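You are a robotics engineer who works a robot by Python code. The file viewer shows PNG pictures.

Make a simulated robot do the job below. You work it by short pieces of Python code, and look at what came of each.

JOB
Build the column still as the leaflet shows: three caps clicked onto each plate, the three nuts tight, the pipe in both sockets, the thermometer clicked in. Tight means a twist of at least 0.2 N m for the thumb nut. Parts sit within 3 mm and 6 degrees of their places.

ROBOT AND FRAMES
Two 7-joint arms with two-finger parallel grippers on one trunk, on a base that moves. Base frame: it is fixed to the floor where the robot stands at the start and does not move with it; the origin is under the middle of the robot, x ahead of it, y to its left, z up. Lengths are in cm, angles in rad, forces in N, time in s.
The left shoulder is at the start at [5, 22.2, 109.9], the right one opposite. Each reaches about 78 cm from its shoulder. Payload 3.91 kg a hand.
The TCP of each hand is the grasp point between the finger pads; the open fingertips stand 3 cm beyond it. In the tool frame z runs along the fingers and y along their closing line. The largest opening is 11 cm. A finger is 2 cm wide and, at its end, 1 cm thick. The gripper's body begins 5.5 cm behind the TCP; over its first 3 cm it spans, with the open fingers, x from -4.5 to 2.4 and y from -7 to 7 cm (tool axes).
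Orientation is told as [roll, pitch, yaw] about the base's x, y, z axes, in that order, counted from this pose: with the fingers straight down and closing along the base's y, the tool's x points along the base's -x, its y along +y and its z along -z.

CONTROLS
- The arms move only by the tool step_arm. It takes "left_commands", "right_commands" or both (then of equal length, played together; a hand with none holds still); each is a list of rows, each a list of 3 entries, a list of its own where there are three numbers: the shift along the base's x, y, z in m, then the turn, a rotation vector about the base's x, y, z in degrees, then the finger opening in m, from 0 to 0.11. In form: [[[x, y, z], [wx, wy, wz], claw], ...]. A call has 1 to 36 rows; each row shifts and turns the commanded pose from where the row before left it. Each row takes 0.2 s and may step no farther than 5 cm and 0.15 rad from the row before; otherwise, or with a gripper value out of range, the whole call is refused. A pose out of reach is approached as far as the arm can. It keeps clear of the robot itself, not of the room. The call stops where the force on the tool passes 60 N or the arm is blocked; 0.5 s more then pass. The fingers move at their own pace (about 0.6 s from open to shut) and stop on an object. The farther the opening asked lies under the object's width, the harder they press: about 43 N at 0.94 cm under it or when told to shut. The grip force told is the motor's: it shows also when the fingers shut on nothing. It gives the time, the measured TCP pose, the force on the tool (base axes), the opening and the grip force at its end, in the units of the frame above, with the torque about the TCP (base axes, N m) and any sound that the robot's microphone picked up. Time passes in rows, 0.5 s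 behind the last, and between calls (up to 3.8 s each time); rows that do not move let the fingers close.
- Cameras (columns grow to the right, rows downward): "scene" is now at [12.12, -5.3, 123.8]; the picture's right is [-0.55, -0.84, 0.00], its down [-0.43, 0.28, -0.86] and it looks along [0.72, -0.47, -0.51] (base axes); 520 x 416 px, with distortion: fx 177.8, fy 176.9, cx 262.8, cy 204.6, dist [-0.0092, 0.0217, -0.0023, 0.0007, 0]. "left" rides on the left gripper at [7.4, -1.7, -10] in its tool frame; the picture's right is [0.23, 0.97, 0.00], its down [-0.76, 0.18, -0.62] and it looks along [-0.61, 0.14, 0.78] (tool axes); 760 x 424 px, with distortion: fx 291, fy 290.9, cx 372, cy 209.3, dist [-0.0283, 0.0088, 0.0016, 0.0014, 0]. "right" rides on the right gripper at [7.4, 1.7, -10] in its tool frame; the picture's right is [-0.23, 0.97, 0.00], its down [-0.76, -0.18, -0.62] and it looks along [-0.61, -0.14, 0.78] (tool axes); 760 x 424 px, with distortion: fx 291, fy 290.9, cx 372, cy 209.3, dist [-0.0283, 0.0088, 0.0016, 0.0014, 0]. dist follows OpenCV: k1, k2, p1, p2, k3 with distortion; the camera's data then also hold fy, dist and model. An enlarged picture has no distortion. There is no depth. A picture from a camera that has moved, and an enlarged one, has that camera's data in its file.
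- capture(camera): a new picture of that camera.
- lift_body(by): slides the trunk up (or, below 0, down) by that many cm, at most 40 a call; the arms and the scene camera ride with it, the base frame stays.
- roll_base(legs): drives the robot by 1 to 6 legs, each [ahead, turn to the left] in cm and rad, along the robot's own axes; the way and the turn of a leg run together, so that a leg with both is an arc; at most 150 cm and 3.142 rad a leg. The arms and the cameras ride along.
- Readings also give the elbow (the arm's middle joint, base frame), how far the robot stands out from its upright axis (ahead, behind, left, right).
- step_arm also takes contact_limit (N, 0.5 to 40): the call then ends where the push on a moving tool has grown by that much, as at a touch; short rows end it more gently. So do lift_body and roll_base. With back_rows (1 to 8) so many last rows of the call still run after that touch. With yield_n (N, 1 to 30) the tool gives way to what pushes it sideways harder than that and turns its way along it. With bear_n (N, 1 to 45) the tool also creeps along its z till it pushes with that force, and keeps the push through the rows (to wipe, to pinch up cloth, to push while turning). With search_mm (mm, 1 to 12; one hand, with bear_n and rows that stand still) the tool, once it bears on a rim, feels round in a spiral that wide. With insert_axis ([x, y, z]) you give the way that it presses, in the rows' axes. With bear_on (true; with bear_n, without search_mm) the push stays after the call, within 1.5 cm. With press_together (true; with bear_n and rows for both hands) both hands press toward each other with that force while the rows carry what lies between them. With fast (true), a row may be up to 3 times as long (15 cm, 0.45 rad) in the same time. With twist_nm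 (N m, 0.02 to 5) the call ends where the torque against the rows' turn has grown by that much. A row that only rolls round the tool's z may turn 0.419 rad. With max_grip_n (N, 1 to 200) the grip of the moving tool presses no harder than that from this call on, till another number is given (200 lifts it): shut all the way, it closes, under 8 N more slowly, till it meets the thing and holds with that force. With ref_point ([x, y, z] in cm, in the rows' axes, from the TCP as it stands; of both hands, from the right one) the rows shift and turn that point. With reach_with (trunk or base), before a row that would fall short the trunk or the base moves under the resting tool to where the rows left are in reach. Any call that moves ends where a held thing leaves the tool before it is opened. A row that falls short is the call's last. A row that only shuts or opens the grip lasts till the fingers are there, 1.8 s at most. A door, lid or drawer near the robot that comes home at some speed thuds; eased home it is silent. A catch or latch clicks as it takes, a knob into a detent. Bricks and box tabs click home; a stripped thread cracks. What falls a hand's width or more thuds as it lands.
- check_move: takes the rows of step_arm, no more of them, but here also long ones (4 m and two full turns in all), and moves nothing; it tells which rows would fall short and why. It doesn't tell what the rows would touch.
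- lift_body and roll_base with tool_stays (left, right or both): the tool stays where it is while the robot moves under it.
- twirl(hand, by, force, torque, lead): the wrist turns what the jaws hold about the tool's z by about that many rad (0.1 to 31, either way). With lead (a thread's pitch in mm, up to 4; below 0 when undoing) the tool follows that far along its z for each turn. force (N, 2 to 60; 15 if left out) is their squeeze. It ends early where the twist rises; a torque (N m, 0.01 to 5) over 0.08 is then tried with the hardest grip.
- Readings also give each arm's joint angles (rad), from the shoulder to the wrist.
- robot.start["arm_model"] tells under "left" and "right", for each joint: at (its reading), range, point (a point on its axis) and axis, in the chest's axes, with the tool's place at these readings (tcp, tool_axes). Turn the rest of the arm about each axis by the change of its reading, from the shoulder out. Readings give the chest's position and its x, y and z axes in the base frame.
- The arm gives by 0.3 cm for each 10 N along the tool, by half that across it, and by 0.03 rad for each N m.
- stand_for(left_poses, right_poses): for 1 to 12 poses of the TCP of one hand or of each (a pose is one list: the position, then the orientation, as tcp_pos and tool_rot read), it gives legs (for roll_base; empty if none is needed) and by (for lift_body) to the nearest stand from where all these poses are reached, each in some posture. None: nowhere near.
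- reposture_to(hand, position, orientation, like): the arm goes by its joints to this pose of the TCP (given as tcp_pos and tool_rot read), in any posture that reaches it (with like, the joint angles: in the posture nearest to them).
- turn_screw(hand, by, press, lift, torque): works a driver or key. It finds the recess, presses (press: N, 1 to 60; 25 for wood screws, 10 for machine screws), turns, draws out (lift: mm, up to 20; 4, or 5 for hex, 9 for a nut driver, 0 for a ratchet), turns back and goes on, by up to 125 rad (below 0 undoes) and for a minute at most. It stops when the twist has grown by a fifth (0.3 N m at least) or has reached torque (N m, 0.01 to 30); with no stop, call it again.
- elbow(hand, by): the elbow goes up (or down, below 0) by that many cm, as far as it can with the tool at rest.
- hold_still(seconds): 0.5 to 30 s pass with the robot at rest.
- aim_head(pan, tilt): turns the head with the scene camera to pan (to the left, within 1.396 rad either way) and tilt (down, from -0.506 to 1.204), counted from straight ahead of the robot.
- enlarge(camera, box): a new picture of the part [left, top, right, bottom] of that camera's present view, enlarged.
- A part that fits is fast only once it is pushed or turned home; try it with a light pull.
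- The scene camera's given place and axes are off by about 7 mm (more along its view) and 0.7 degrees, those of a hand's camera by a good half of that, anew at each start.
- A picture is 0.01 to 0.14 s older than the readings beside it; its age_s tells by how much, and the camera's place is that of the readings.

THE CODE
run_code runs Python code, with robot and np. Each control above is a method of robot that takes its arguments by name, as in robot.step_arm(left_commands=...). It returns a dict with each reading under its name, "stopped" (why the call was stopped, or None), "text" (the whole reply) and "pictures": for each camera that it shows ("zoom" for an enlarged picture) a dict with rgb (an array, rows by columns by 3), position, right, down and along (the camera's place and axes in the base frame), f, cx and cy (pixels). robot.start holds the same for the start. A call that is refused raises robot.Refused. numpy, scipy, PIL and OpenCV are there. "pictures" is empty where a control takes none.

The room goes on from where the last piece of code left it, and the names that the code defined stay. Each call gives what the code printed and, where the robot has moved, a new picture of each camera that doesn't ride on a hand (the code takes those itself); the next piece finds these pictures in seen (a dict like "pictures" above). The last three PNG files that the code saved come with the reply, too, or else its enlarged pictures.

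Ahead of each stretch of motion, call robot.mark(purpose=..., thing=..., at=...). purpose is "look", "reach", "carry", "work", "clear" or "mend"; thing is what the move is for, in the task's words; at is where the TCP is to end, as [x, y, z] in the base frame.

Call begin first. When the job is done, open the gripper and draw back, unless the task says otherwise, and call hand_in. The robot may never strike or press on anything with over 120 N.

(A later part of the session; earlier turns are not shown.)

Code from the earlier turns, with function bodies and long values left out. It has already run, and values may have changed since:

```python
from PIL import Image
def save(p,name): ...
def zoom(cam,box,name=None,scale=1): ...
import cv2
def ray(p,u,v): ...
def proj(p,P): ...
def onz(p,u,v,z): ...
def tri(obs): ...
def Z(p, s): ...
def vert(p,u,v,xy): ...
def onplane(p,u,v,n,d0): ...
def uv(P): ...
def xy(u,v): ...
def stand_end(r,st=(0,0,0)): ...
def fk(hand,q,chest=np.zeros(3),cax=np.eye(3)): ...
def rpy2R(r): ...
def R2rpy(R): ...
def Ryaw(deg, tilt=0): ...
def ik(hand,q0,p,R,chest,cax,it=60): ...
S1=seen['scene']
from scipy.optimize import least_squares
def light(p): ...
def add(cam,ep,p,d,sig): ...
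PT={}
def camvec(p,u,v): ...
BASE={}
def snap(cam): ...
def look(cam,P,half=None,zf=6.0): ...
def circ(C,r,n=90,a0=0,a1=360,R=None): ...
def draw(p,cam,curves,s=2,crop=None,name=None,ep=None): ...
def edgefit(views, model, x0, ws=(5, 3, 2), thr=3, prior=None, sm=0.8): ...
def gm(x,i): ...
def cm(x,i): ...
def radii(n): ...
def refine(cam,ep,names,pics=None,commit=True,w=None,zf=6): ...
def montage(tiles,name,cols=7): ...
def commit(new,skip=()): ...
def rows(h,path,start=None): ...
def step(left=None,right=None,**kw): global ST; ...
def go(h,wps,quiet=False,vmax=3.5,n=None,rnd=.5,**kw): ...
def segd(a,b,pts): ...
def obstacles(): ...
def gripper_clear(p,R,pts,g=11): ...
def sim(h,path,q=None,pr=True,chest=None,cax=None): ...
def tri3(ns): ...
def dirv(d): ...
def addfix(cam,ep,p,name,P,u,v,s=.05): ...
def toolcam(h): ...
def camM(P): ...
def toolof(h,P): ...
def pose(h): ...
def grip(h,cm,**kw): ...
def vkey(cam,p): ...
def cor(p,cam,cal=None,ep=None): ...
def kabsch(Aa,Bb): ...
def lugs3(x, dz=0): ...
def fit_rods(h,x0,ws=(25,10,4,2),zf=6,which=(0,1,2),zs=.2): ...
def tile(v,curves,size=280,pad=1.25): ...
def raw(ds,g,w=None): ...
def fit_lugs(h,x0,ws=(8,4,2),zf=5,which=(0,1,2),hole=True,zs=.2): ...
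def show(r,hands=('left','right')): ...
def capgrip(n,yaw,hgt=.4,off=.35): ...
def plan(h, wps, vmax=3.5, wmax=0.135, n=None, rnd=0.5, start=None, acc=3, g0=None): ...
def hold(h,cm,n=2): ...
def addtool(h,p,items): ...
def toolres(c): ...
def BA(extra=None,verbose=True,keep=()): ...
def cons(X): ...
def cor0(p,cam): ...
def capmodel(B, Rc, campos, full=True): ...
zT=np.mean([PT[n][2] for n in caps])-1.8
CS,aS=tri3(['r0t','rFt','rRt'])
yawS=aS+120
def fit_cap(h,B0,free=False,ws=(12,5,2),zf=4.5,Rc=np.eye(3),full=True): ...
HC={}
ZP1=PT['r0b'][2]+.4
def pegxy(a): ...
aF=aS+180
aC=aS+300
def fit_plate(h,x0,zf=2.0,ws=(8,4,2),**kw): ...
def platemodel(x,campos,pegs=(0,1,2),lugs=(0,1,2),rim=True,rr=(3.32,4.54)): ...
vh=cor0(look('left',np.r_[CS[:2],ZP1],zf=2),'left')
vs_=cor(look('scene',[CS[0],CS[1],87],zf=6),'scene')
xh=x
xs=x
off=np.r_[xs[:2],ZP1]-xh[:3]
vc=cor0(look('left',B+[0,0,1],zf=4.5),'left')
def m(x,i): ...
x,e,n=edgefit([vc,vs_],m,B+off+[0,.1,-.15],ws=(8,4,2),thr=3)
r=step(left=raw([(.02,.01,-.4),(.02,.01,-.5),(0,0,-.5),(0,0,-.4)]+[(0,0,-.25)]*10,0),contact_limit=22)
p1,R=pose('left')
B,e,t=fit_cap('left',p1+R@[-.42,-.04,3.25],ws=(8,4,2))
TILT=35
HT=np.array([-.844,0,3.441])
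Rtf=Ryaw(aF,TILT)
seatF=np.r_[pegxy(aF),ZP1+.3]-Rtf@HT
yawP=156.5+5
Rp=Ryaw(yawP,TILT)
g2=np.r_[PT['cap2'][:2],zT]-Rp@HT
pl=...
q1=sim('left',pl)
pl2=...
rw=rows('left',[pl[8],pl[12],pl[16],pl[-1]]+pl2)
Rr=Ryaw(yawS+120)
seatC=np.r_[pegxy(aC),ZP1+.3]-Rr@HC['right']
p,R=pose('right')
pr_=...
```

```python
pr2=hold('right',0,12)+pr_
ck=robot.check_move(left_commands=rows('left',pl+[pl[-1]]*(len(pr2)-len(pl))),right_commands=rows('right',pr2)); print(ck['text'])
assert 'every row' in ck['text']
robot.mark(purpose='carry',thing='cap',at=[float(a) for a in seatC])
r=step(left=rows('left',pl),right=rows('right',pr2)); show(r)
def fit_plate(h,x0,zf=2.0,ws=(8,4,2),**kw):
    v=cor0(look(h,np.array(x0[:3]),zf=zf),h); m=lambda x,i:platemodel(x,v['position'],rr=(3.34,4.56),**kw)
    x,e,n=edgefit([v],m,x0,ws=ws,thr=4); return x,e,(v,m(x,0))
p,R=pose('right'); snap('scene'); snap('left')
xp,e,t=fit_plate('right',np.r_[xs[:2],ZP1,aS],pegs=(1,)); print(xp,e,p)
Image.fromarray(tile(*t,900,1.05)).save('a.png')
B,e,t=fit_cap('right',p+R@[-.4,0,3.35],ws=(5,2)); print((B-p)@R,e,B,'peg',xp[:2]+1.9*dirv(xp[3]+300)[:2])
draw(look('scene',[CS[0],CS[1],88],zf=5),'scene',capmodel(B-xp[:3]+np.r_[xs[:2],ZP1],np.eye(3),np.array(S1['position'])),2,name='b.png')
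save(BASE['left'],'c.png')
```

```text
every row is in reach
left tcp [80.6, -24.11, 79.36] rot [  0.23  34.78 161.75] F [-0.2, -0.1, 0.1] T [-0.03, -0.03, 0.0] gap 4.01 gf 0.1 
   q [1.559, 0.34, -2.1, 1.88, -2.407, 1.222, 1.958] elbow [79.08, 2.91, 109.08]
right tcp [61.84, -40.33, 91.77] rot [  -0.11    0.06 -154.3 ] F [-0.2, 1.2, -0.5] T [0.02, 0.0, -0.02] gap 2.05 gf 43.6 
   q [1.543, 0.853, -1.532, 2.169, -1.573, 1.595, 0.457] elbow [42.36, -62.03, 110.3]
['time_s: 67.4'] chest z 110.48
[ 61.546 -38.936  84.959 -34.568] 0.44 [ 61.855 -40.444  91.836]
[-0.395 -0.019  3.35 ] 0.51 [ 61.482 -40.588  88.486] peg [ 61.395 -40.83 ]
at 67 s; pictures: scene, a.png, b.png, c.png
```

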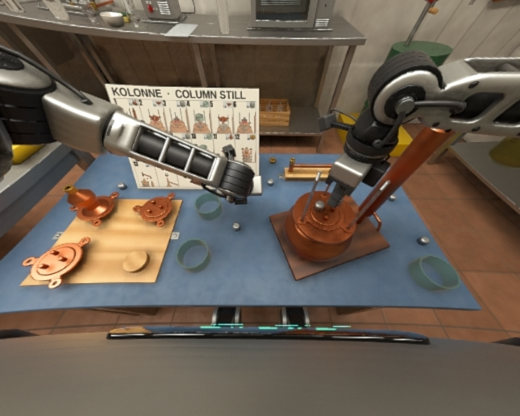

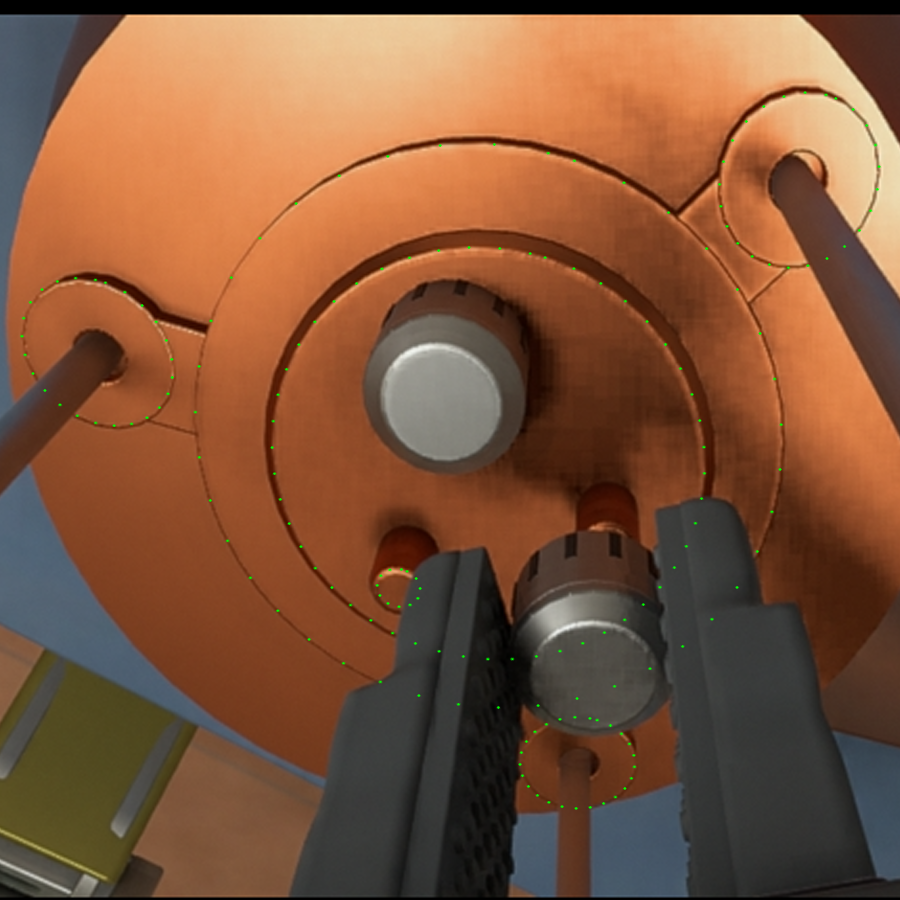

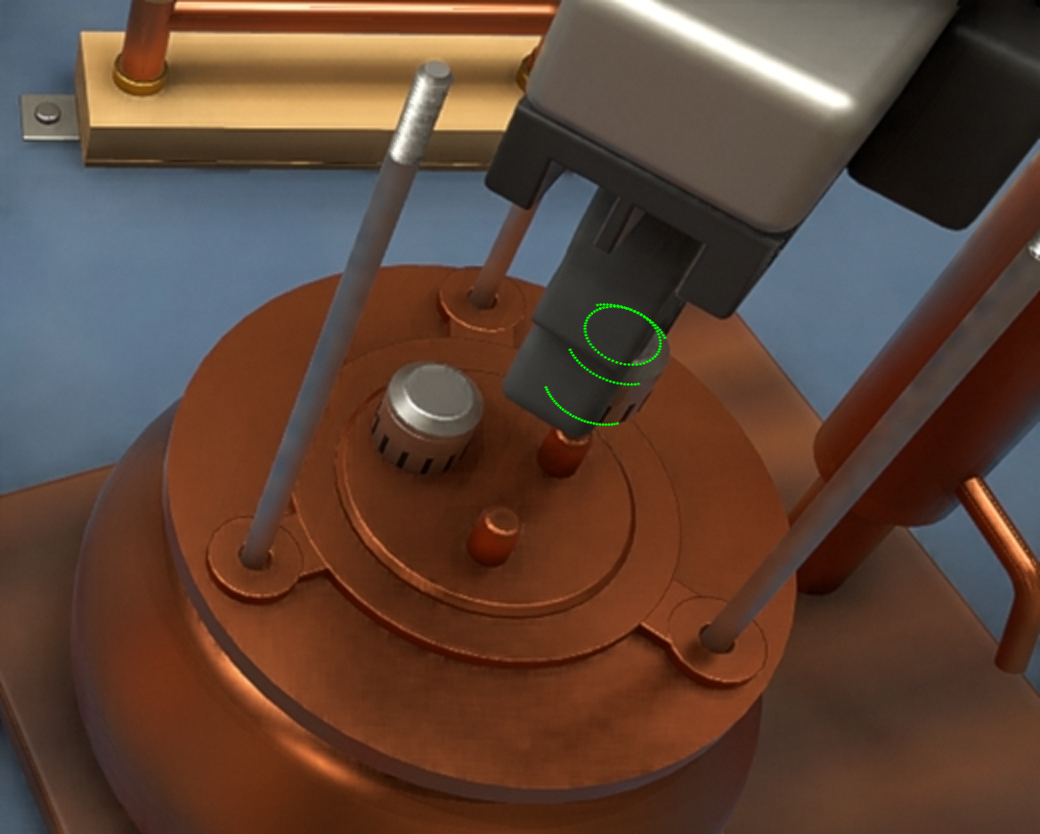

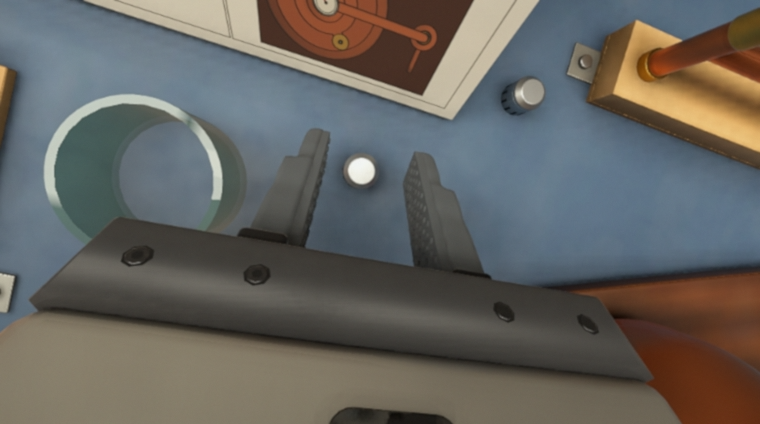

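```python
def press_cap(h,d,dz):
    # d: lateral correction, dz: way down to the seat
    free=dz-1.3; rw=[(d[0]/2,d[1]/2,-free*.15),(d[0]/2,d[1]/2,-free*.25),(0,0,-free*.3),(0,0,-free*.3)]+[(0,0,-.25)]*10
    r=step(**{h:raw(rw,0)},contact_limit=22); show(r,[h]); return r
d=xp[:2]+1.9*dirv(xp[3]+300)[:2]-B[:2]; dz=B[2]-xp[2]-.3; print(d,dz)
sim('right',[(p-[0,0,3.5],R,0.02)])
robot.mark(purpose='work',thing='cap',at=[float(a) for a in p+np.r_[d,-dz]])
press_cap('right',d,dz)
p1,R=pose('right'); print(p1-p)
xp2,e,t=fit_plate('right',np.r_[xp],pegs=()); B,e2,t2=fit_cap('right',p1+R@[-.4,0,3.35],ws=(5,2)); print(xp2,e,B,(B-p1)@R,'gap above disc',B[2]-xp2[2]-.3)
Image.fromarray(tile(*t,700,1.05)).save('a.png')
```

```text
[-0.087 -0.241] 3.2269459631859236
right rows 1 ikerr 0.0 qend [ 1.477  0.854 -1.582  2.163 -1.664  1.537  0.453] elbow [ 42.47  -61.809 108.496] 
  qmin [ 1.477  0.854 -1.582  2.163 -1.664  1.537  0.453] qmax [ 1.477  0.854 -1.582  2.163 -1.664  1.537  0.453] 
  close: {('cond', 'fore'): (1.6, 0), ('rods', 'fore'): (3.3, 0), ('rods', 'wrist'): (0.4, 0), ('rods', 'cam'): (2.3, 0), ('rods', 'body'): (0.8, 0), ('rods', 'fing'): (2.3, 0), ('rods', 'ring'): (1.0, 0)}
right tcp [61.69, -40.58, 88.66] rot [   0.17    0.   -154.41] F [-0.6, 1.4, 0.9] T [-0.02, 0.0, 0.0] gap 2.05 gf 42.9 
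   q [1.484, 0.86, -1.59, 2.166, -1.667, 1.532, 0.45] elbow [42.58, -61.63, 109.18]
['time_s: 70.7', 'heard: snap', "stopped in row 14 (right hand): the force on the tool changed by as much as was asked; the commanded pose now lies on the row's line, as far along as the tool got"] chest z 110.8
[-0.108  0.032 -3.115]
[ 61.5   -38.69   84.925 -34.305] 0.33 [ 61.378 -40.572  85.371] [-0.405 -0.018  3.35 ] gap above disc 0.14583316608620295
at 71 s; pictures: scene, a.png
```

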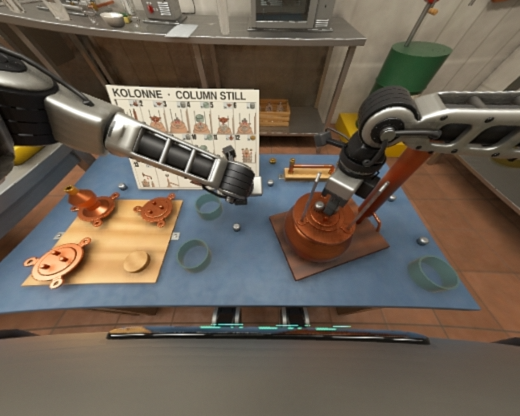

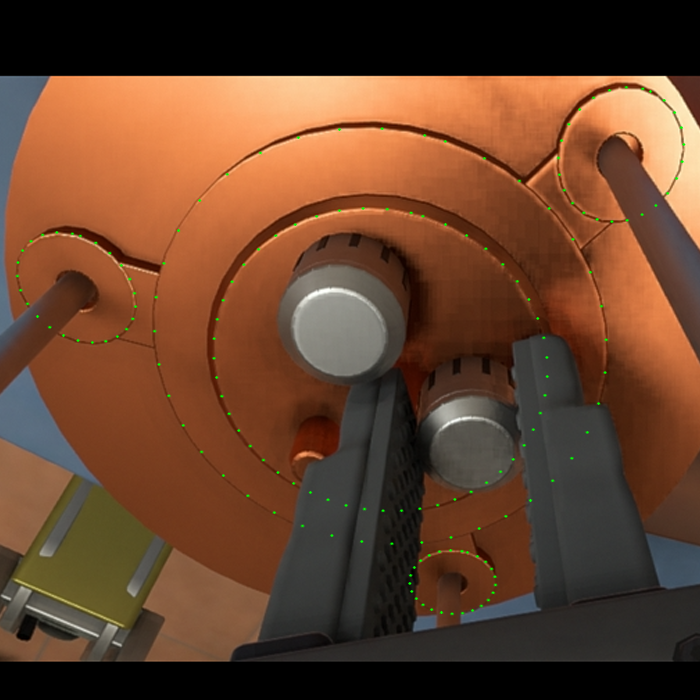

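```python
snap('scene'); snap('left')
def glassmodel(x,campos,ro,ri,h,zb):
    C=np.array([x[0],x[1],zb]); d=campos-C; a=np.degrees(np.arctan2(d[1],d[0]))
    return [circ(C+[0,0,h],ro,100),circ(C+[0,0,h],ri,100),circ(C,ro,50,a-60,a+60),circ(C,ro,40,a+135,a+225)]
GL={}; ts=[]
for n,uv0 in (('g1',(193,252)),('g2',(209,203)),('g3',(436,270))):
    C=onz(cor(BASE['scene'],'scene'),*uv0,zT+4.2); v=cor(look('scene',C-[0,0,2],zf=7),'scene'); GL[n]=(C,v)
    ts.append(cv2.resize(v['rgb'],(520,416)))
montage(ts,'a.png',cols=2)
vl=cor0(look('left',GL['g2'][0]-[0,0,1],zf=2.5),'left'); Image.fromarray(vl['rgb']).save('b.png')
```

```text
at 71 s; pictures: a.png, b.png
```

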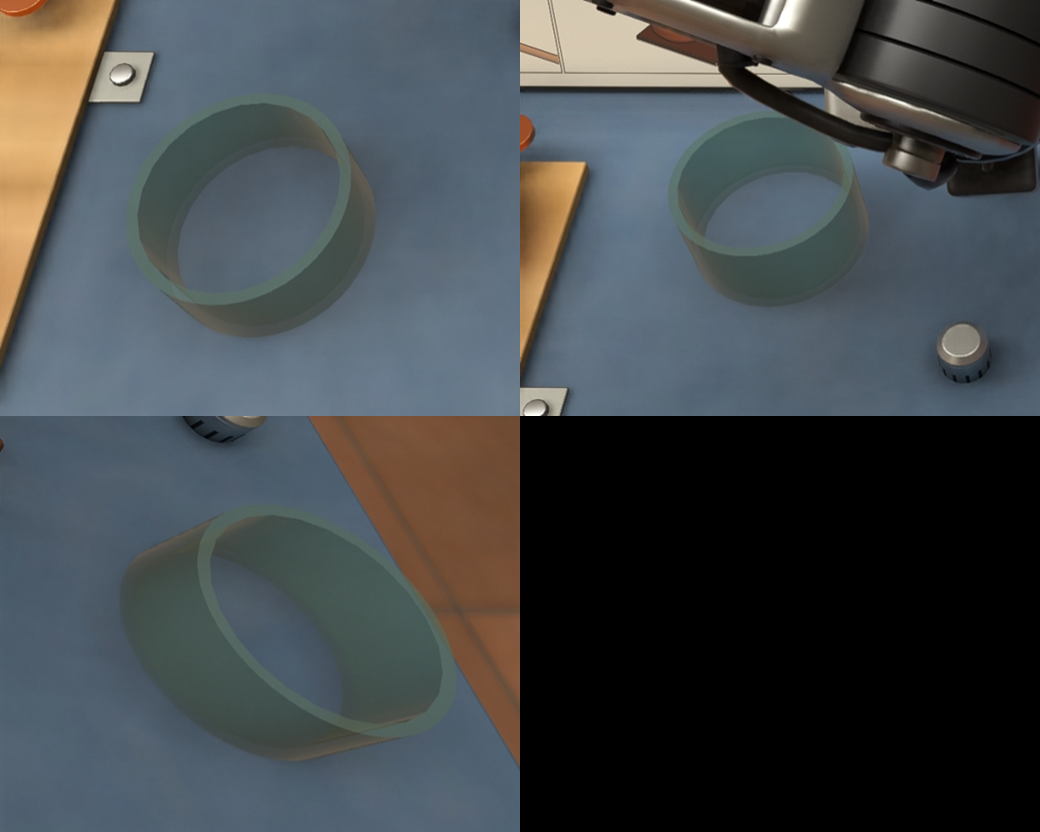

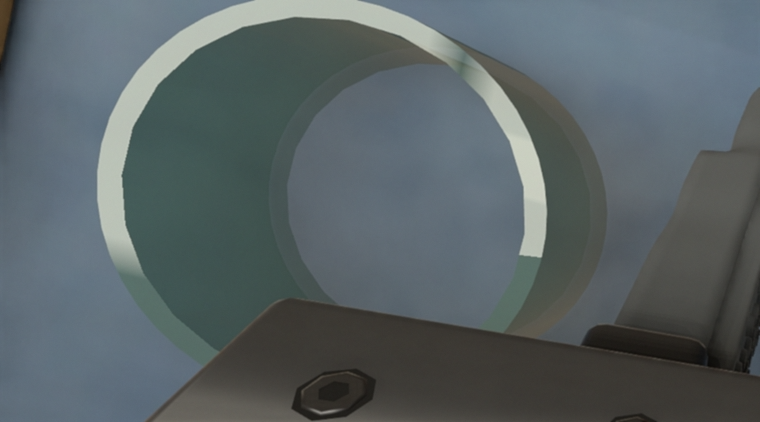

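```python
def fitpts(v,items,x0):
    # items: list of (func(x)->(centre,radius), [(u,v),...])
    def f(x):
        o=[]
        for fn,uvs in items:
            C,r_=fn(x)
            for u,w in uvs: o.append(np.linalg.norm(onz(v,u,w,C[2])[:2]-C[:2])-r_)
        return o
    s=least_squares(f,x0); return s.x,np.abs(s.fun).max()
To=lambda x:(np.array([x[0],x[1],zT+x[4]]),x[2]); Ti=lambda x:(np.array([x[0],x[1],zT+x[4]]),x[3]); Bo=lambda x:(np.array([x[0],x[1],zT]),x[2]); Bi=lambda x:(np.array([x[0],x[1],zT]),x[3])
x,e=fitpts(vl,[(To,[(97,175),(547,210),(180,30),(160,310),(510,90)]),(Ti,[(122,178),(524,205),(310,17),(190,46)]),(Bo,[(607,210),(560,100),(270,195)]),(Bi,[(288,195),(420,63)])],[86,-13,4,3.6,4.2]); print(x,e)
def gmodel(x,campos):
    C=np.array([x[0],x[1],zT]); d=campos-C; a=np.degrees(np.arctan2(d[1],d[0]))
    return [circ(C+[0,0,x[4]],x[2],100),circ(C+[0,0,x[4]],x[3],100),circ(C,x[2],50,a-50,a+50),circ(C,x[3],40,a+135,a+225)]
x,e,n=edgefit([vl],lambda x,i:gmodel(x,vl['position']),x,ws=(4,2),thr=2); print(x,e); xg=x; ts=[tile(vl,gmodel(x,vl['position']),450,1.1)]
for n,uv0 in (('g1',(240,199)),('g2',(762-520,183)),('g3',(327,620-416))):
    C,v=GL[n]; C=onz(v,*uv0,zT+xg[4])
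    x,e,k=edgefit([v],lambda x,i:gmodel(np.r_[x,xg[2:]],v['position']),C[:2],ws=(4,3,1.5),thr=1.5); print(n,x,e,uv(x)); PT[n]=np.r_[x,zT]; ts.append(tile(v,gmodel(np.r_[x,xg[2:]],v['position']),450,1.1))
montage(ts,'a.png',cols=2)
B2,e,t=fit_cap('left',np.r_[PT['cap2'][:2],zT],full=False); print(B2,e,PT['cap2']); Image.fromarray(tile(*t)).save('b.png')
```

```text
[ 82.508 -13.28    3.94    3.53    4.152] 0.1296890633657375
[ 82.397 -13.237   3.974   3.554   4.166] 0.24
g1 [68.175 -6.136] 0.48 [68.236  9.766]
g2 [ 82.467 -13.253] 0.26 [67.547 25.717]
g3 [ 40.951 -60.17 ] 0.43 [7.8   6.872]
[ 81.603 -24.338  72.057] 0.61 [ 81.666 -24.422  73.863]
at 71 s; pictures: a.png, b.png
```

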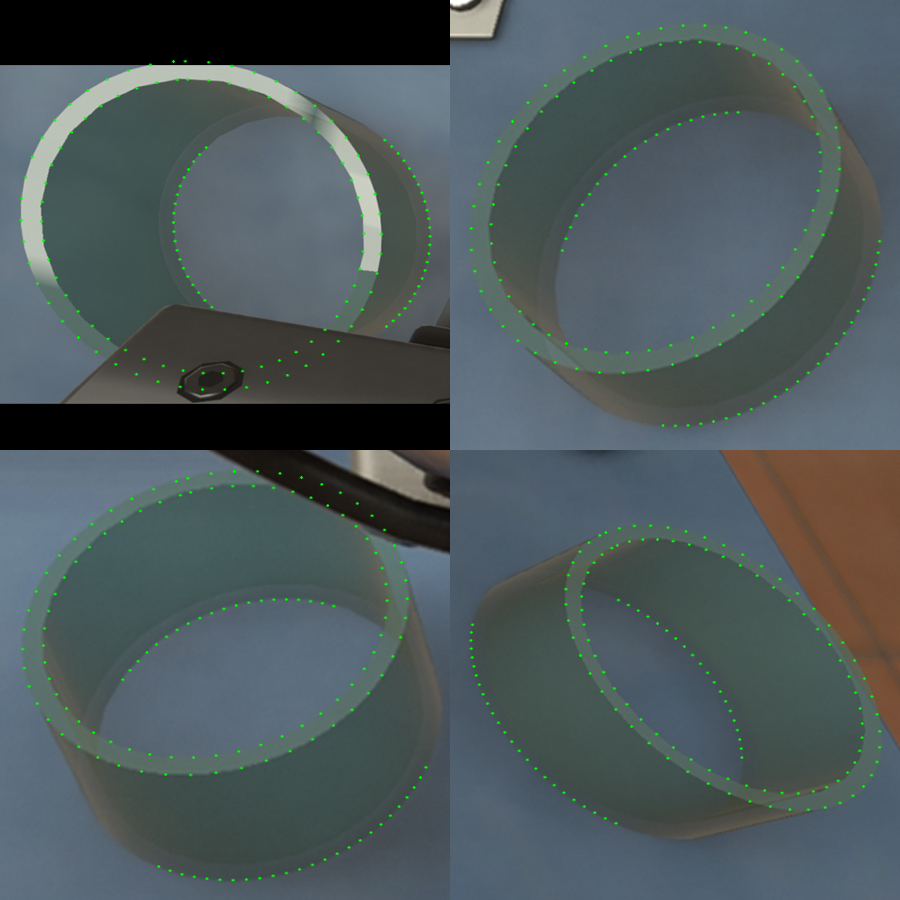

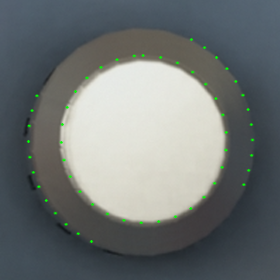

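```python
g2=B2-Rp@HT; seatF=np.r_[xs[:2]+1.9*dirv(aF)[:2],ZP1+.42]-Rtf@HT
pl=plan('left',[(g2+[0,0,1.5],Rp,3.6),(g2,None,3.3)],vmax=1.3)+[(g2,Rp,0)]*4+plan('left',[(g2+[0,0,7],),([64,-21,90],Ryaw(155,TILT)),(seatF+7*dirv(aF)+[0,0,4],Rtf),(seatF+[0,0,2.6],None,None,2)],start=(g2,Rp),g0=0)
gG=PT['g3']+[0,0,4.75]+.5*dirv(yawS+120)
p,R=pose('right')
pr_=hold('right',2.75)+plan('right',[([p[0],p[1],97],None,2.75,2),([p[0],p[1],105.5],None,3),([50,-50,105],Rr,6),(gG+[1,1,17],None,9.5),(gG+[0,0,5],None,9.8)],g0=2.75)
sim('left',pl); sim('right',pr_)
N=max(len(pl),len(pr_))
ck=robot.check_move(left_commands=rows('left',pl+[pl[-1]]*(N-len(pl))),right_commands=rows('right',pr_+[pr_[-1]]*(N-len(pr_)))); print(ck['text'])
```

```text
left rows 29 ikerr 0.0001 qend [ 1.682 -0.25  -1.759  1.878 -2.1    1.57   1.993] elbow [ 71.613 -12.92  113.572] 
  qmin [ 1.465 -0.3   -2.146  1.798 -2.504  1.184  1.963] qmax [ 1.696  0.355 -1.715  2.378 -2.054  1.725  2.279] 
  close: {('leaf', 'fing'): (3.5, 5), ('rods', 'cam'): (3.1, 28), ('rods', 'body'): (1.1, 28), ('rods', 'fing'): (3.1, 28)}
right rows 25 ikerr 0.0001 qend [ 1.435  1.871 -1.857  2.22  -1.799  1.217 -0.475] elbow [ 13.695 -57.693 111.195] 
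  qmin [ 1.435  0.838 -1.857  2.099 -1.799  1.217 -0.485] qmax [ 1.811  1.923 -1.287  2.351 -1.174  1.905  0.456] 
  close: {('cond', 'fore'): (1.9, 0), ('cond', 'cam'): (3.5, 16), ('cond', 'body'): (3.4, 13), ('cond', 'fing'): (3.4, 12), ('rods', 'fore'): (3.5, 0), ('rods', 'wrist'): (0.7, 1), ('rods', 'cam'): (2.2, 2), ('rods', 'body'): (0.9, 0), ('rods', 'fing'): (1.7, 11), ('rods', 'ring'): (1.2, 0)}
every row is in reach
at 71 s; pictures: scene
```

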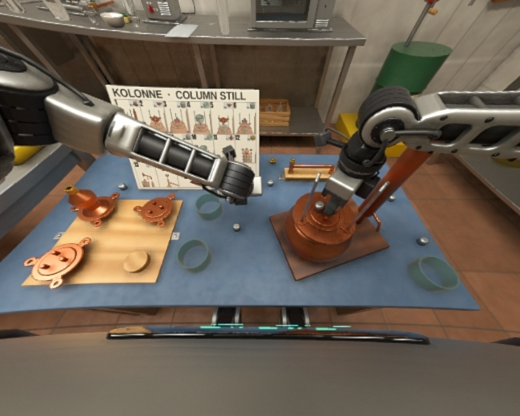

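```python
robot.mark(purpose='carry',thing='cap',at=[float(a) for a in seatF])
r=step(left=rows('left',pl),right=rows('right',pr_)); show(r)
p,R=pose('left'); snap('scene'); snap('right')
xp,e,t=fit_plate('left',np.r_[xs[:2],ZP1,aS],pegs=(),lugs=(0,1,2)); print(xp,e,p)
Image.fromarray(tile(*t,900,1.05)).save('a.png')
B,e,t=fit_cap('left',p+R@HT,ws=(12,5,2),full=False); print((B-p)@R,e,B,'peg',xp[:2]+1.9*dirv(xp[3]+180)[:2])
Image.fromarray(tile(*t,400)).save('b.png')
draw(look('scene',[CS[0],CS[1],88],zf=5),'scene',capmodel(B-xp[:3]+np.r_[xs[:2],ZP1],np.eye(3),np.array(S1['position'])),2,name='c.png')
```

```text
left tcp [58.85, -37.17, 91.38] rot [  0.23  34.89 145.93] F [-1.1, -0.4, -0.8] T [0.01, -0.04, -0.01] gap 2.05 gf 42.9 
   q [1.682, -0.248, -1.745, 1.878, -2.096, 1.58, 1.99] elbow [71.62, -12.85, 113.36]
right tcp [40.44, -60.42, 81.74] rot [  -0.17   -0.17 -154.24] F [0.5, -0.1, -0.9] T [0.01, -0.02, 0.02] gap 9.79 gf 0.1 
   q [1.41, 1.869, -1.829, 2.22, -1.791, 1.22, -0.476] elbow [14.01, -57.95, 111.23]
['time_s: 76.8'] chest z 110.62
[ 61.529 -38.594  84.922 -34.615] 0.29 [ 58.834 -36.884  91.438]
[-0.94  -0.013  3.374] 1.0 [ 59.796 -37.54   88.136] peg [ 59.966 -37.515]
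at 77 s; pictures: scene, a.png, b.png, c.png
```

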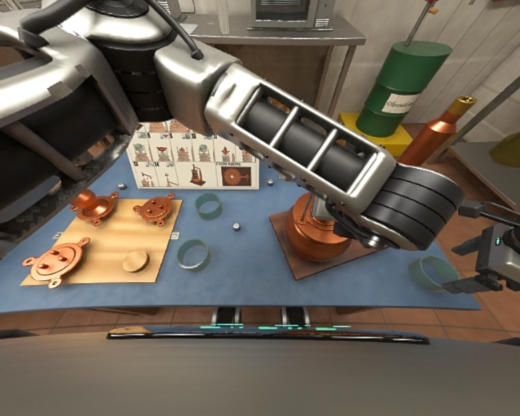

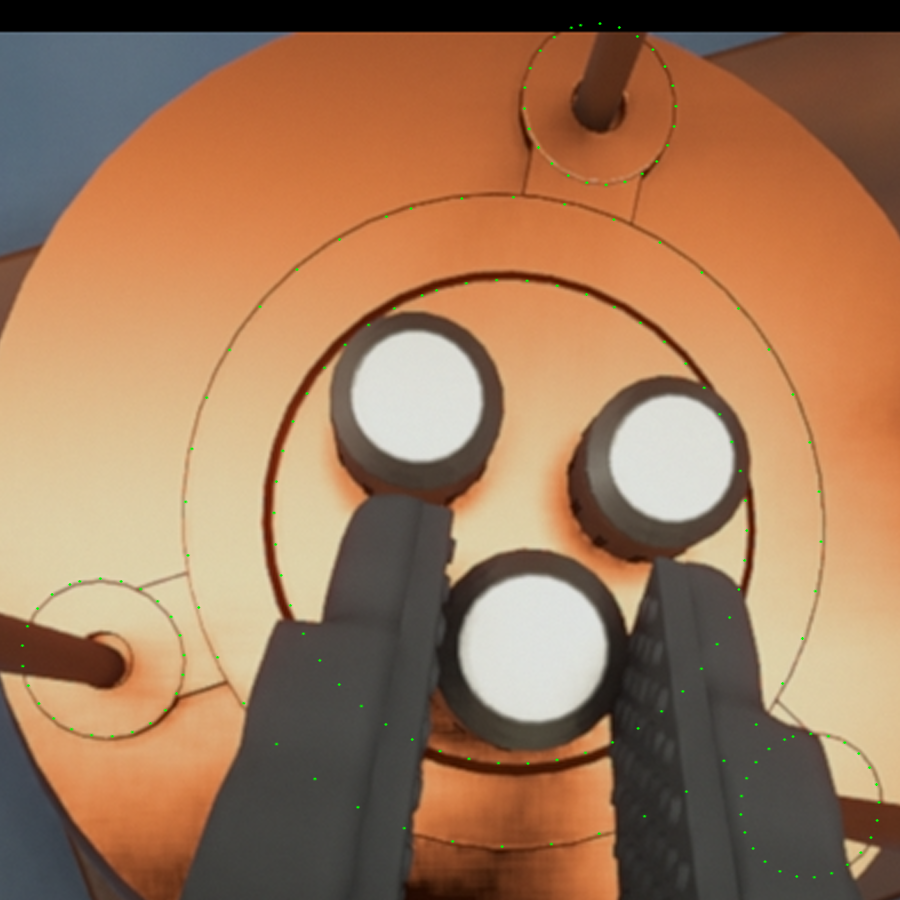

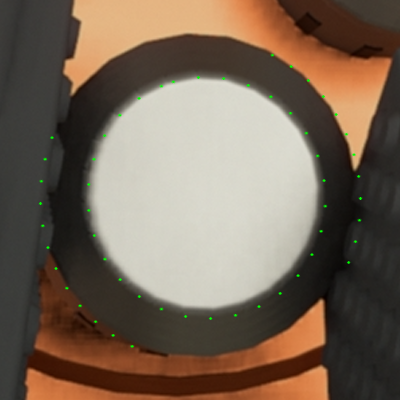

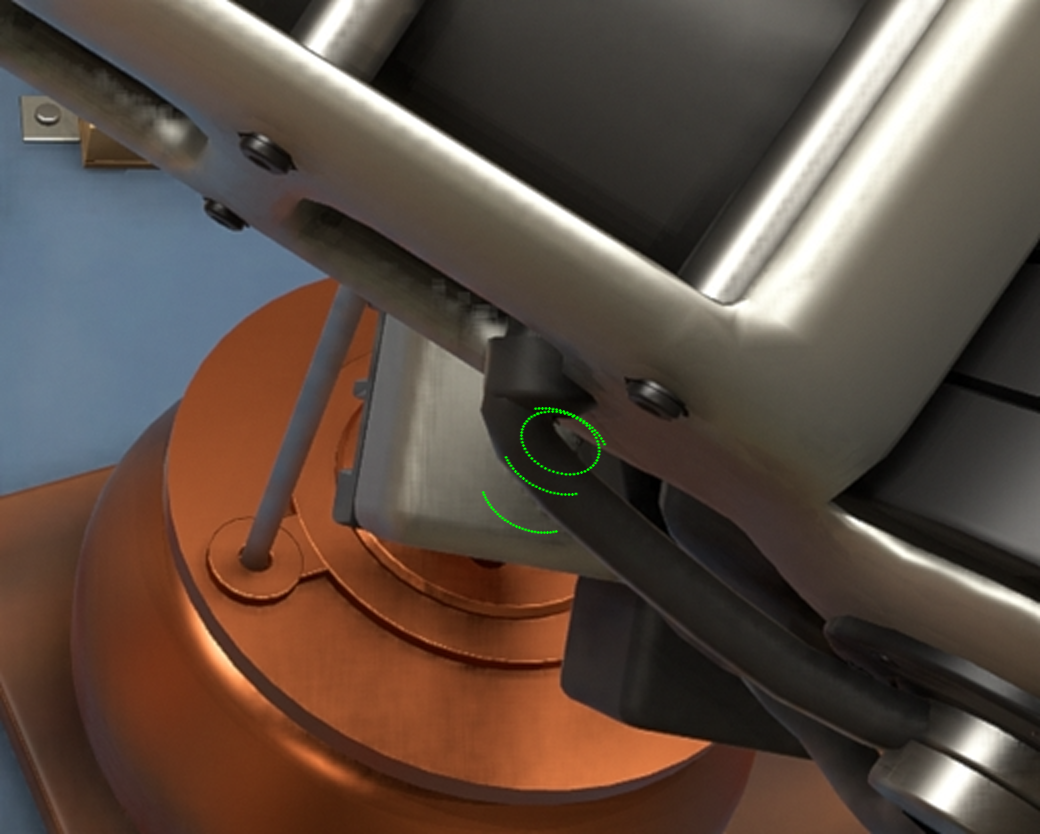

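```python
def fit_top(h,C0,r0,ws=(12,5,2),zf=4.5,thr=4):
    v=cor0(look(h,C0,zf=zf),h); m=lambda x,i:[circ([x[0],x[1],C0[2]],x[2],80)]
    x,e,n=edgefit([v],m,[C0[0],C0[1],r0],ws=ws,thr=thr); return np.array([x[0],x[1],C0[2]]),x[2],e,(v,m(x,0))
C,r_,e,t=fit_top('left',B+[0,0,1.8],.77); print(C,r_,e)
for a in (60,300): print(fit_top('left',xp[:3]+1.9*dirv(xp[3]+a)+[0,0,2.2],.77)[:3], xp[:3]+1.9*dirv(xp[3]+a))
d=xp[:2]+1.9*dirv(xp[3]+180)[:2]-C[:2]; dz=B[2]-xp[2]-.3; print(d,dz)
robot.mark(purpose='work',thing='cap',at=[float(a) for a in p+np.r_[d,-dz]])
press_cap('left',d,dz)
p1,R=pose('left'); print(p1-p)
xp2,e,t=fit_plate('left',np.r_[xp],pegs=()); print(xp2,e)
for a in (60,180,300): print(fit_top('left',xp2[:3]+1.9*dirv(xp2[3]+a)+[0,0,2.2],.77)[:3], xp2[:3]+1.9*dirv(xp2[3]+a))
Image.fromarray(tile(*t,700,1.05)).save('a.png')
```

```text
[ 59.831 -37.532  89.936] 0.7599122143801936 0.2
(array([ 63.239, -37.776,  87.122]), np.float64(0.7777378374397347), 0.15) [ 63.246 -37.779  84.922]
(array([ 61.379, -40.504,  87.122]), np.float64(0.7752898015607208), 0.21) [ 61.376 -40.488  84.922]
[0.134 0.018] 2.9134777279221966
left tcp [58.98, -37.06, 88.85] rot [  0.    35.52 146.05] F [-1.5, 4.5, 2.9] T [-0.06, 0.05, 0.01] gap 2.05 gf 43.2 
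   q [1.641, -0.267, -1.826, 1.859, -2.155, 1.543, 2.026] elbow [71.25, -13.34, 112.54]
['time_s: 80.0', 'heard: snap', "stopped in row 13 (left hand): the force on the tool changed by as much as was asked; the commanded pose now lies on the row's line, as far along as the tool got"] chest z 110.79
[ 0.132  0.056 -2.659]
[ 61.557 -38.546  84.906 -34.415] 0.31
(array([ 63.261, -37.731,  87.106]), np.float64(0.7785739186035068), 0.17) [ 63.27  -37.726  84.906]
(array([ 59.981, -37.497,  87.106]), np.float64(0.7700220092977063), 0.16) [ 59.989 -37.472  84.906]
(array([ 61.411, -40.46 ,  87.106]), np.float64(0.7748702363827441), 0.24) [ 61.411 -40.441  84.906]
at 80 s; pictures: scene, a.png
```

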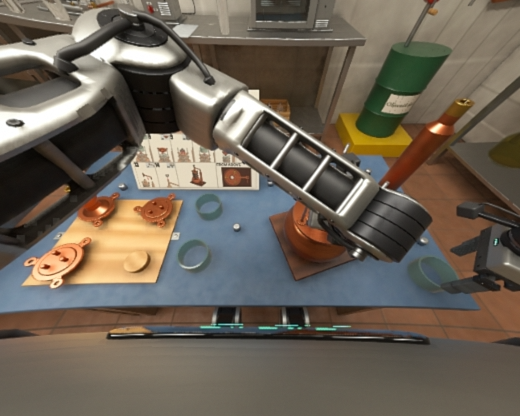

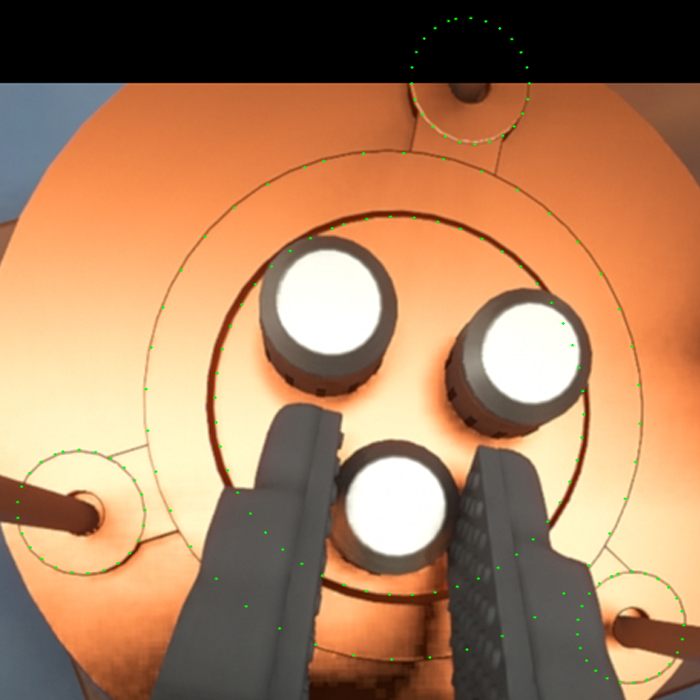

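```python
def glassm(B,campos,bottom=True):
    d=campos-B; a=np.degrees(np.arctan2(d[1],d[0]))
    cs=[circ(B+[0,0,4.18],3.975,120),circ(B+[0,0,4.18],3.555,120)]
    if bottom: cs+=[circ(B,3.975,50,a-50,a+50),circ(B,3.555,40,a+135,a+225)]
    return cs
def fit_glass(h,B0,free=False,ws=(10,5,2),zf=2.2):
    v=cor0(look(h,B0+[0,0,2.5],zf=zf),h); Bf=(lambda x:x) if free else (lambda x:np.r_[x,B0[2]])
    m=lambda x,i:glassm(Bf(x),v['position'])
    x,e,n=edgefit([v],m,B0 if free else B0[:2],ws=ws,thr=2); return Bf(x),e,(v,m(x,0))
p,R=pose('right'); G3,e,t=fit_glass('right',PT['g3']); print(G3,e,fit_glass('right',G3,True,(4,2))[:2]); Image.fromarray(tile(*t,600,1.1)).save('a.png')
gG=G3+[0,0,4.75]+.5*dirv(yawS+120)
seatG=np.r_[xs[:2],ZP1+4.75]+.5*dirv(yawS+120)
pr_=plan('right',[(gG+[0,0,2],Rr,9.4),(gG,None,9.0)],vmax=1.5)+[(gG,Rr,0)]*7+plan('right',[(gG+[0,0,8],),([48,-48,107],),([seatG[0],seatG[1],107.5],),([seatG[0],seatG[1],100],),(seatG+[0,0,3.3],None,None,2)],start=(gG,Rr),g0=0)
CC,aCp=tri3(['C0','C1','C2']); print(CC,aCp); yawC=aCp+120
gC=CC+.55*dirv(yawC)+[0,0,3.4]
p,R=pose('left')
pl=hold('left',2.8)+plan('left',[(p+[0,0,2.5]+.7*dirv(aF),None,2.8,1.5),(p+7*dirv(aF)+[0,0,4.5],None,3.2),([66,-19,94],Ryaw(135,25),4.5),(gC+[-3,-3,11],Ryaw(yawC+12,3),5.6),(gC+[0,0,4],Ryaw(yawC),5.8)],g0=2.8)
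sim('left',pl); sim('right',pr_)
def both(pl,pr_):
    N=max(len(pl),len(pr_)); a=rows('left',pl+[pl[-1]]*(N-len(pl))); b_=rows('right',pr_+[pr_[-1]]*(N-len(pr_)))
    t=robot.check_move(left_commands=a,right_commands=b_)['text']; print(N,t); return a,b_,'every row' in t
a,b_,ok=both(pl,pr_)
```

```text
[ 40.954 -60.256  72.057] 0.47 (array([ 40.973, -60.251,  72.13 ]), 0.23)
[87.402  1.886 74.606] -52.71025401793241
left rows 25 ikerr 0.0001 qend [ 1.61   1.141 -1.947  1.798 -1.634  1.236 -0.892] elbow [ 72.959  25.339 110.594] 
  qmin [ 1.61  -0.305 -1.947  1.798 -2.153  1.236 -0.892] qmax [ 1.751  1.164 -1.677  2.475 -1.548  1.718  2.156] 
  close: {('rods', 'cam'): (1.3, 1), ('rods', 'body'): (1.1, 0), ('rods', 'fing'): (1.6, 0)}
right rows 38 ikerr 0.0001 qend [ 1.546  0.837 -1.497  2.213 -1.551  1.625  0.519] elbow [ 43.108 -61.453 110.428] 
  qmin [ 1.35   0.796 -1.967  2.099 -1.888  1.037 -0.48 ] qmax [ 1.834  1.905 -1.2    2.431 -1.065  1.95   0.521] 
  close: {('cond', 'fore'): (3.7, 37), ('cond', 'cam'): (3.8, 21), ('rods', 'wrist'): (3.4, 37), ('rods', 'body'): (0.8, 35), ('rods', 'fing'): (3.7, 28), ('rods', 'ring'): (3.2, 37)}
Traceback (most recent call last):
  File "code62", line 23, in <module>
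    a,b_,ok=both(pl,pr_)
            ~~~~^^^^^^^^
  File "code62", line 22, in both
    t=robot.check_move(left_commands=a,right_commands=b_)['text']; print(N,t); return a,b_,'every row' in t
      ~~~~~~~~~~~~~~~~^^^^^^^^^^^^^^^^^^^^^^^^^^^^^^^^^^^
Refused: the rows must be a list of 1 to 36 entries
at 80 s; pictures: a.png
```

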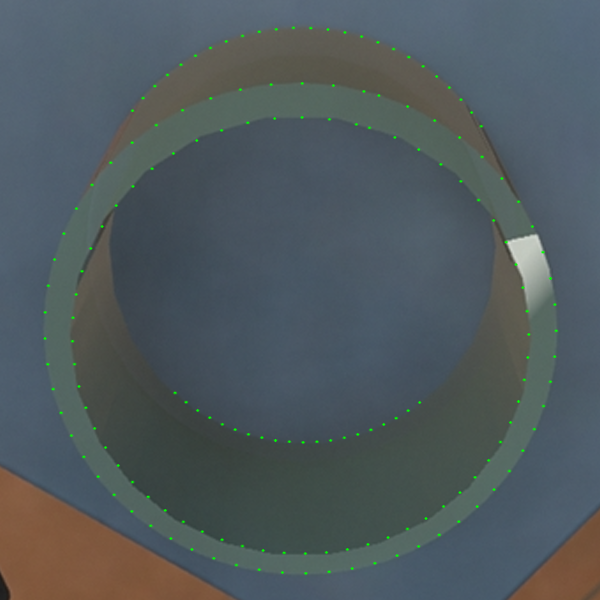

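```python
pr1=plan('right',[(gG+[0,0,2],Rr,9.4),(gG,None,9.0)],vmax=1.2)+[(gG,Rr,0)]*7
a,b_,ok=both(pl,pr1); assert ok
robot.mark(purpose='reach',thing='glass ring',at=[float(a_) for a_ in gG])
r=step(left=a,right=b_,max_grip_n=20); show(r)
p,R=pose('right'); G,e,t=fit_glass('right',p+R@[.5,0,4.75],True); HG=(G-p)@R; print(HG,e)
def fit_plate(h,x0,zf=2.0,ws=(8,4,2),**kw):
    v=cor0(look(h,np.array(x0[:3]),zf=zf),h); m=lambda x,i:platemodel(x,v['position'],rr=(3.34,4.56),**kw)
    x,e,n=edgefit([v],m,x0,ws=ws,thr=4); return x,e,(v,m(x,0))
p,R=pose('left'); xc,e,t2=fit_plate('left',np.r_[CC,aCp],ws=(12,6,3,2)); print(xc,e)
montage([tile(*t,560,1.1),tile(*t2,560,1.05)],'a.png',cols=2)
snap('scene'); draw(look('scene',[CS[0],CS[1],87],zf=6),'scene',[],1.5,name='b.png')
```

```text
25 every row is in reach
left tcp [87.69, 2.09, 81.93] rot [ 0.23 -0.23 66.98] F [0.5, -0.6, -0.4] T [0.02, 0.01, 0.0] gap 5.78 gf 0.0 
   q [1.597, 1.133, -1.929, 1.789, -1.635, 1.248, -0.897] elbow [72.94, 25.08, 110.22]
right tcp [40.29, -60.37, 76.74] rot [   0.06    0.29 -154.24] F [-0.6, -0.7, 1.0] T [0.05, -0.01, 0.0] gap 7.77 gf 17.4 
   q [1.326, 1.78, -1.944, 2.145, -1.89, 1.033, -0.417] elbow [15.73, -59.31, 111.03]
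['time_s: 86.0'] chest z 110.65
[ 0.514 -0.019  4.636] 0.24
[ 87.538   1.851  74.674 -52.851] 0.33
at 86 s; pictures: scene, a.png, b.png
```

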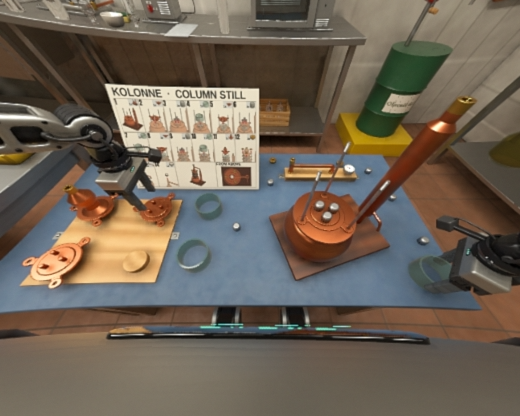

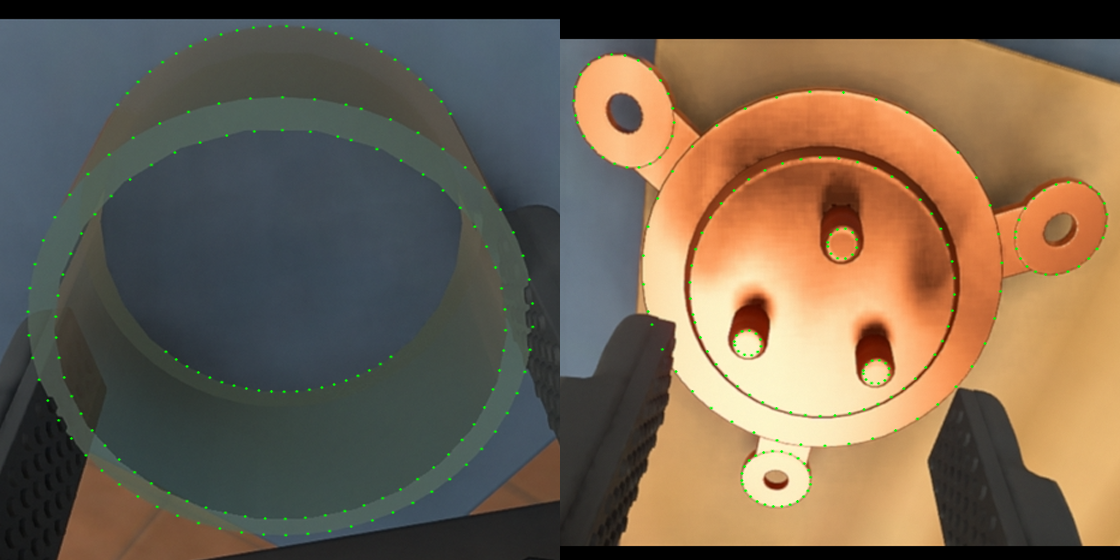

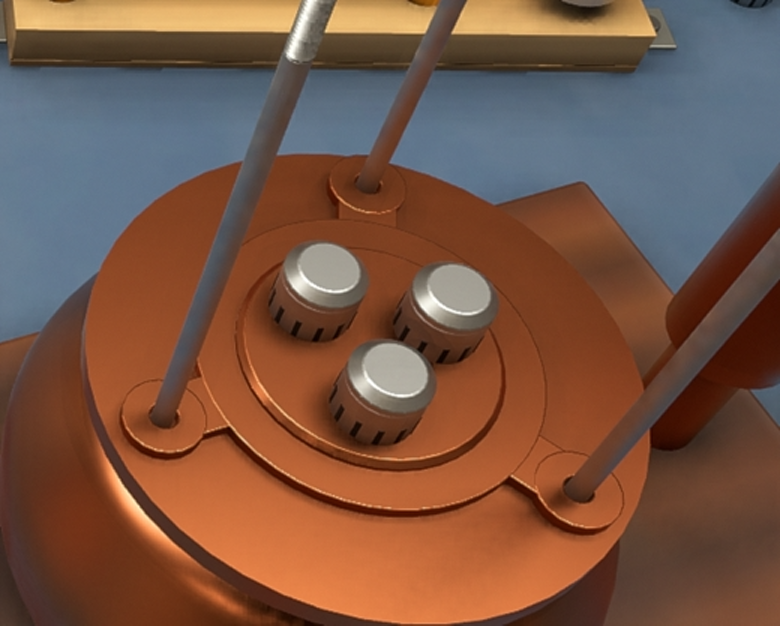

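```python
yawC=xc[3]+120; gC=xc[:3]+.55*dirv(yawC)+[0,0,3.42]
pl=plan('left',[(gC+[0,0,2],Ryaw(yawC),5.4),(gC,None,5.2)],vmax=1.2)
seatG=np.r_[xs[:2],ZP1]-Rr@HG
p,R=pose('right')
pr_=plan('right',[(p+[0,0,8],),([48,-48,107],Rr),([seatG[0],seatG[1],107.5],),([seatG[0],seatG[1],100],),(seatG+[0,0,2.7],None,None,2)])
a,b_,ok=both(pl,pr_); assert ok
robot.mark(purpose='carry',thing='glass ring',at=[float(a_) for a_ in seatG])
r=step(left=a,right=b_); show(r)
p,R=pose('right'); G,e,t=fit_glass('right',p+R@HG,True); print((G-p)@R,e,G)
xp,e,t2=fit_plate('right',np.r_[xs[:2],ZP1,aS],pegs=()); print(xp,e)
montage([tile(*t,600,1.1),tile(*t2,600,1.05)],'a.png',cols=2)
```

```text
24 every row is in reach
left tcp [87.66, 2.16, 78.24] rot [-0.06  0.06 67.04] F [-0.1, -1.4, 0.2] T [-0.01, -0.02, -0.02] gap 5.22 gf 0.2 
   q [1.525, 1.115, -1.937, 1.759, -1.674, 1.173, -0.892] elbow [73.29, 24.59, 108.6]
right tcp [61.1, -38.95, 92.17] rot [  -0.11   -0.11 -154.24] F [0.5, -0.7, -1.6] T [0.01, 0.02, -0.02] gap 7.77 gf 17.0 
   q [1.644, 0.833, -1.604, 2.21, -1.515, 1.559, 0.518] elbow [43.01, -61.6, 111.3]
['time_s: 91.1'] chest z 109.71
[ 0.541 -0.005  4.618] 0.33 [ 61.683 -38.64   87.558]
[ 61.698 -38.744  84.892 -34.428] 0.35
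at 91 s; pictures: scene, a.png
```

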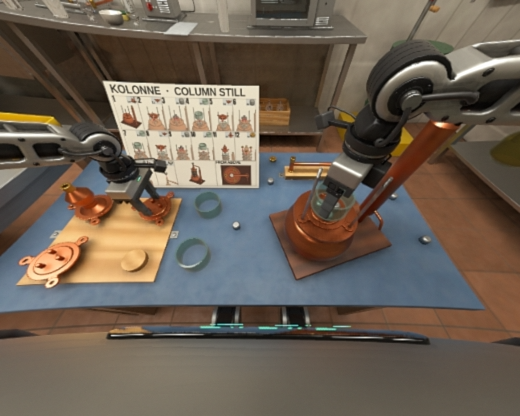

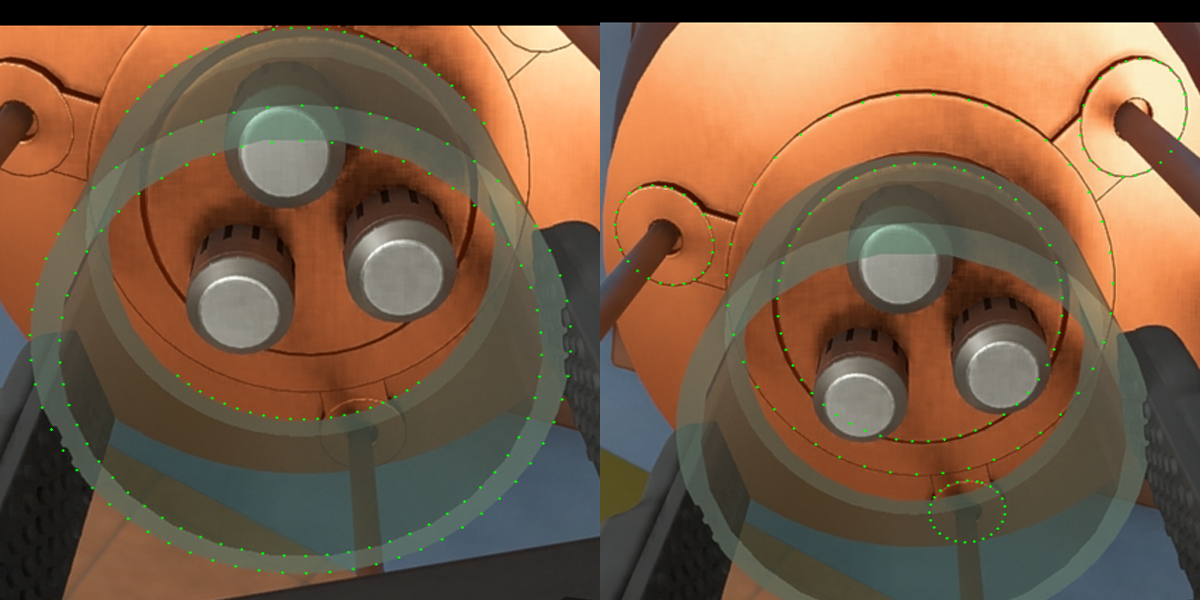

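```python
def setdown(h,d,dz,lim=5,g=0):
    free=dz-.7; n=max(2,int(np.ceil(free/.5)))
    rw=[(d[0]/2*(i<2),d[1]/2*(i<2),-free/n) for i in range(n)]+[(0,0,-.2)]*2+[(0,0,-.12)]*7
    r=step(**{h:raw(rw,g)},contact_limit=lim); show(r,[h]); return r
d=(xp[:3]-G); setdown('right',d[:2],-d[2])
p1,R=pose('right'); print(p1-p)
G,e,t=fit_glass('right',p1+R@HG,True); xp,e2,t2=fit_plate('right',xp,pegs=()); print(G-xp[:3],e,e2)
montage([tile(*t,600,1.1),tile(*t2,600,1.05)],'a.png',cols=2)
```

```text
right tcp [61.1, -39.04, 89.85] rot [  -0.11   -0.11 -154.24] F [0.5, 0.2, 0.3] T [-0.05, -0.05, 0.01] gap 7.77 gf 17.5 
   q [1.595, 0.834, -1.635, 2.21, -1.585, 1.524, 0.517] elbow [42.73, -61.7, 110.39]
['time_s: 93.5', "stopped in row 9 (right hand): the force on the tool changed by as much as was asked; the commanded pose now lies on the row's line, as far along as the tool got"] chest z 109.7
[-0.065 -0.16  -2.299]
[-0.043  0.029  0.027] 0.24 0.51
at 93 s; pictures: scene, a.png
```

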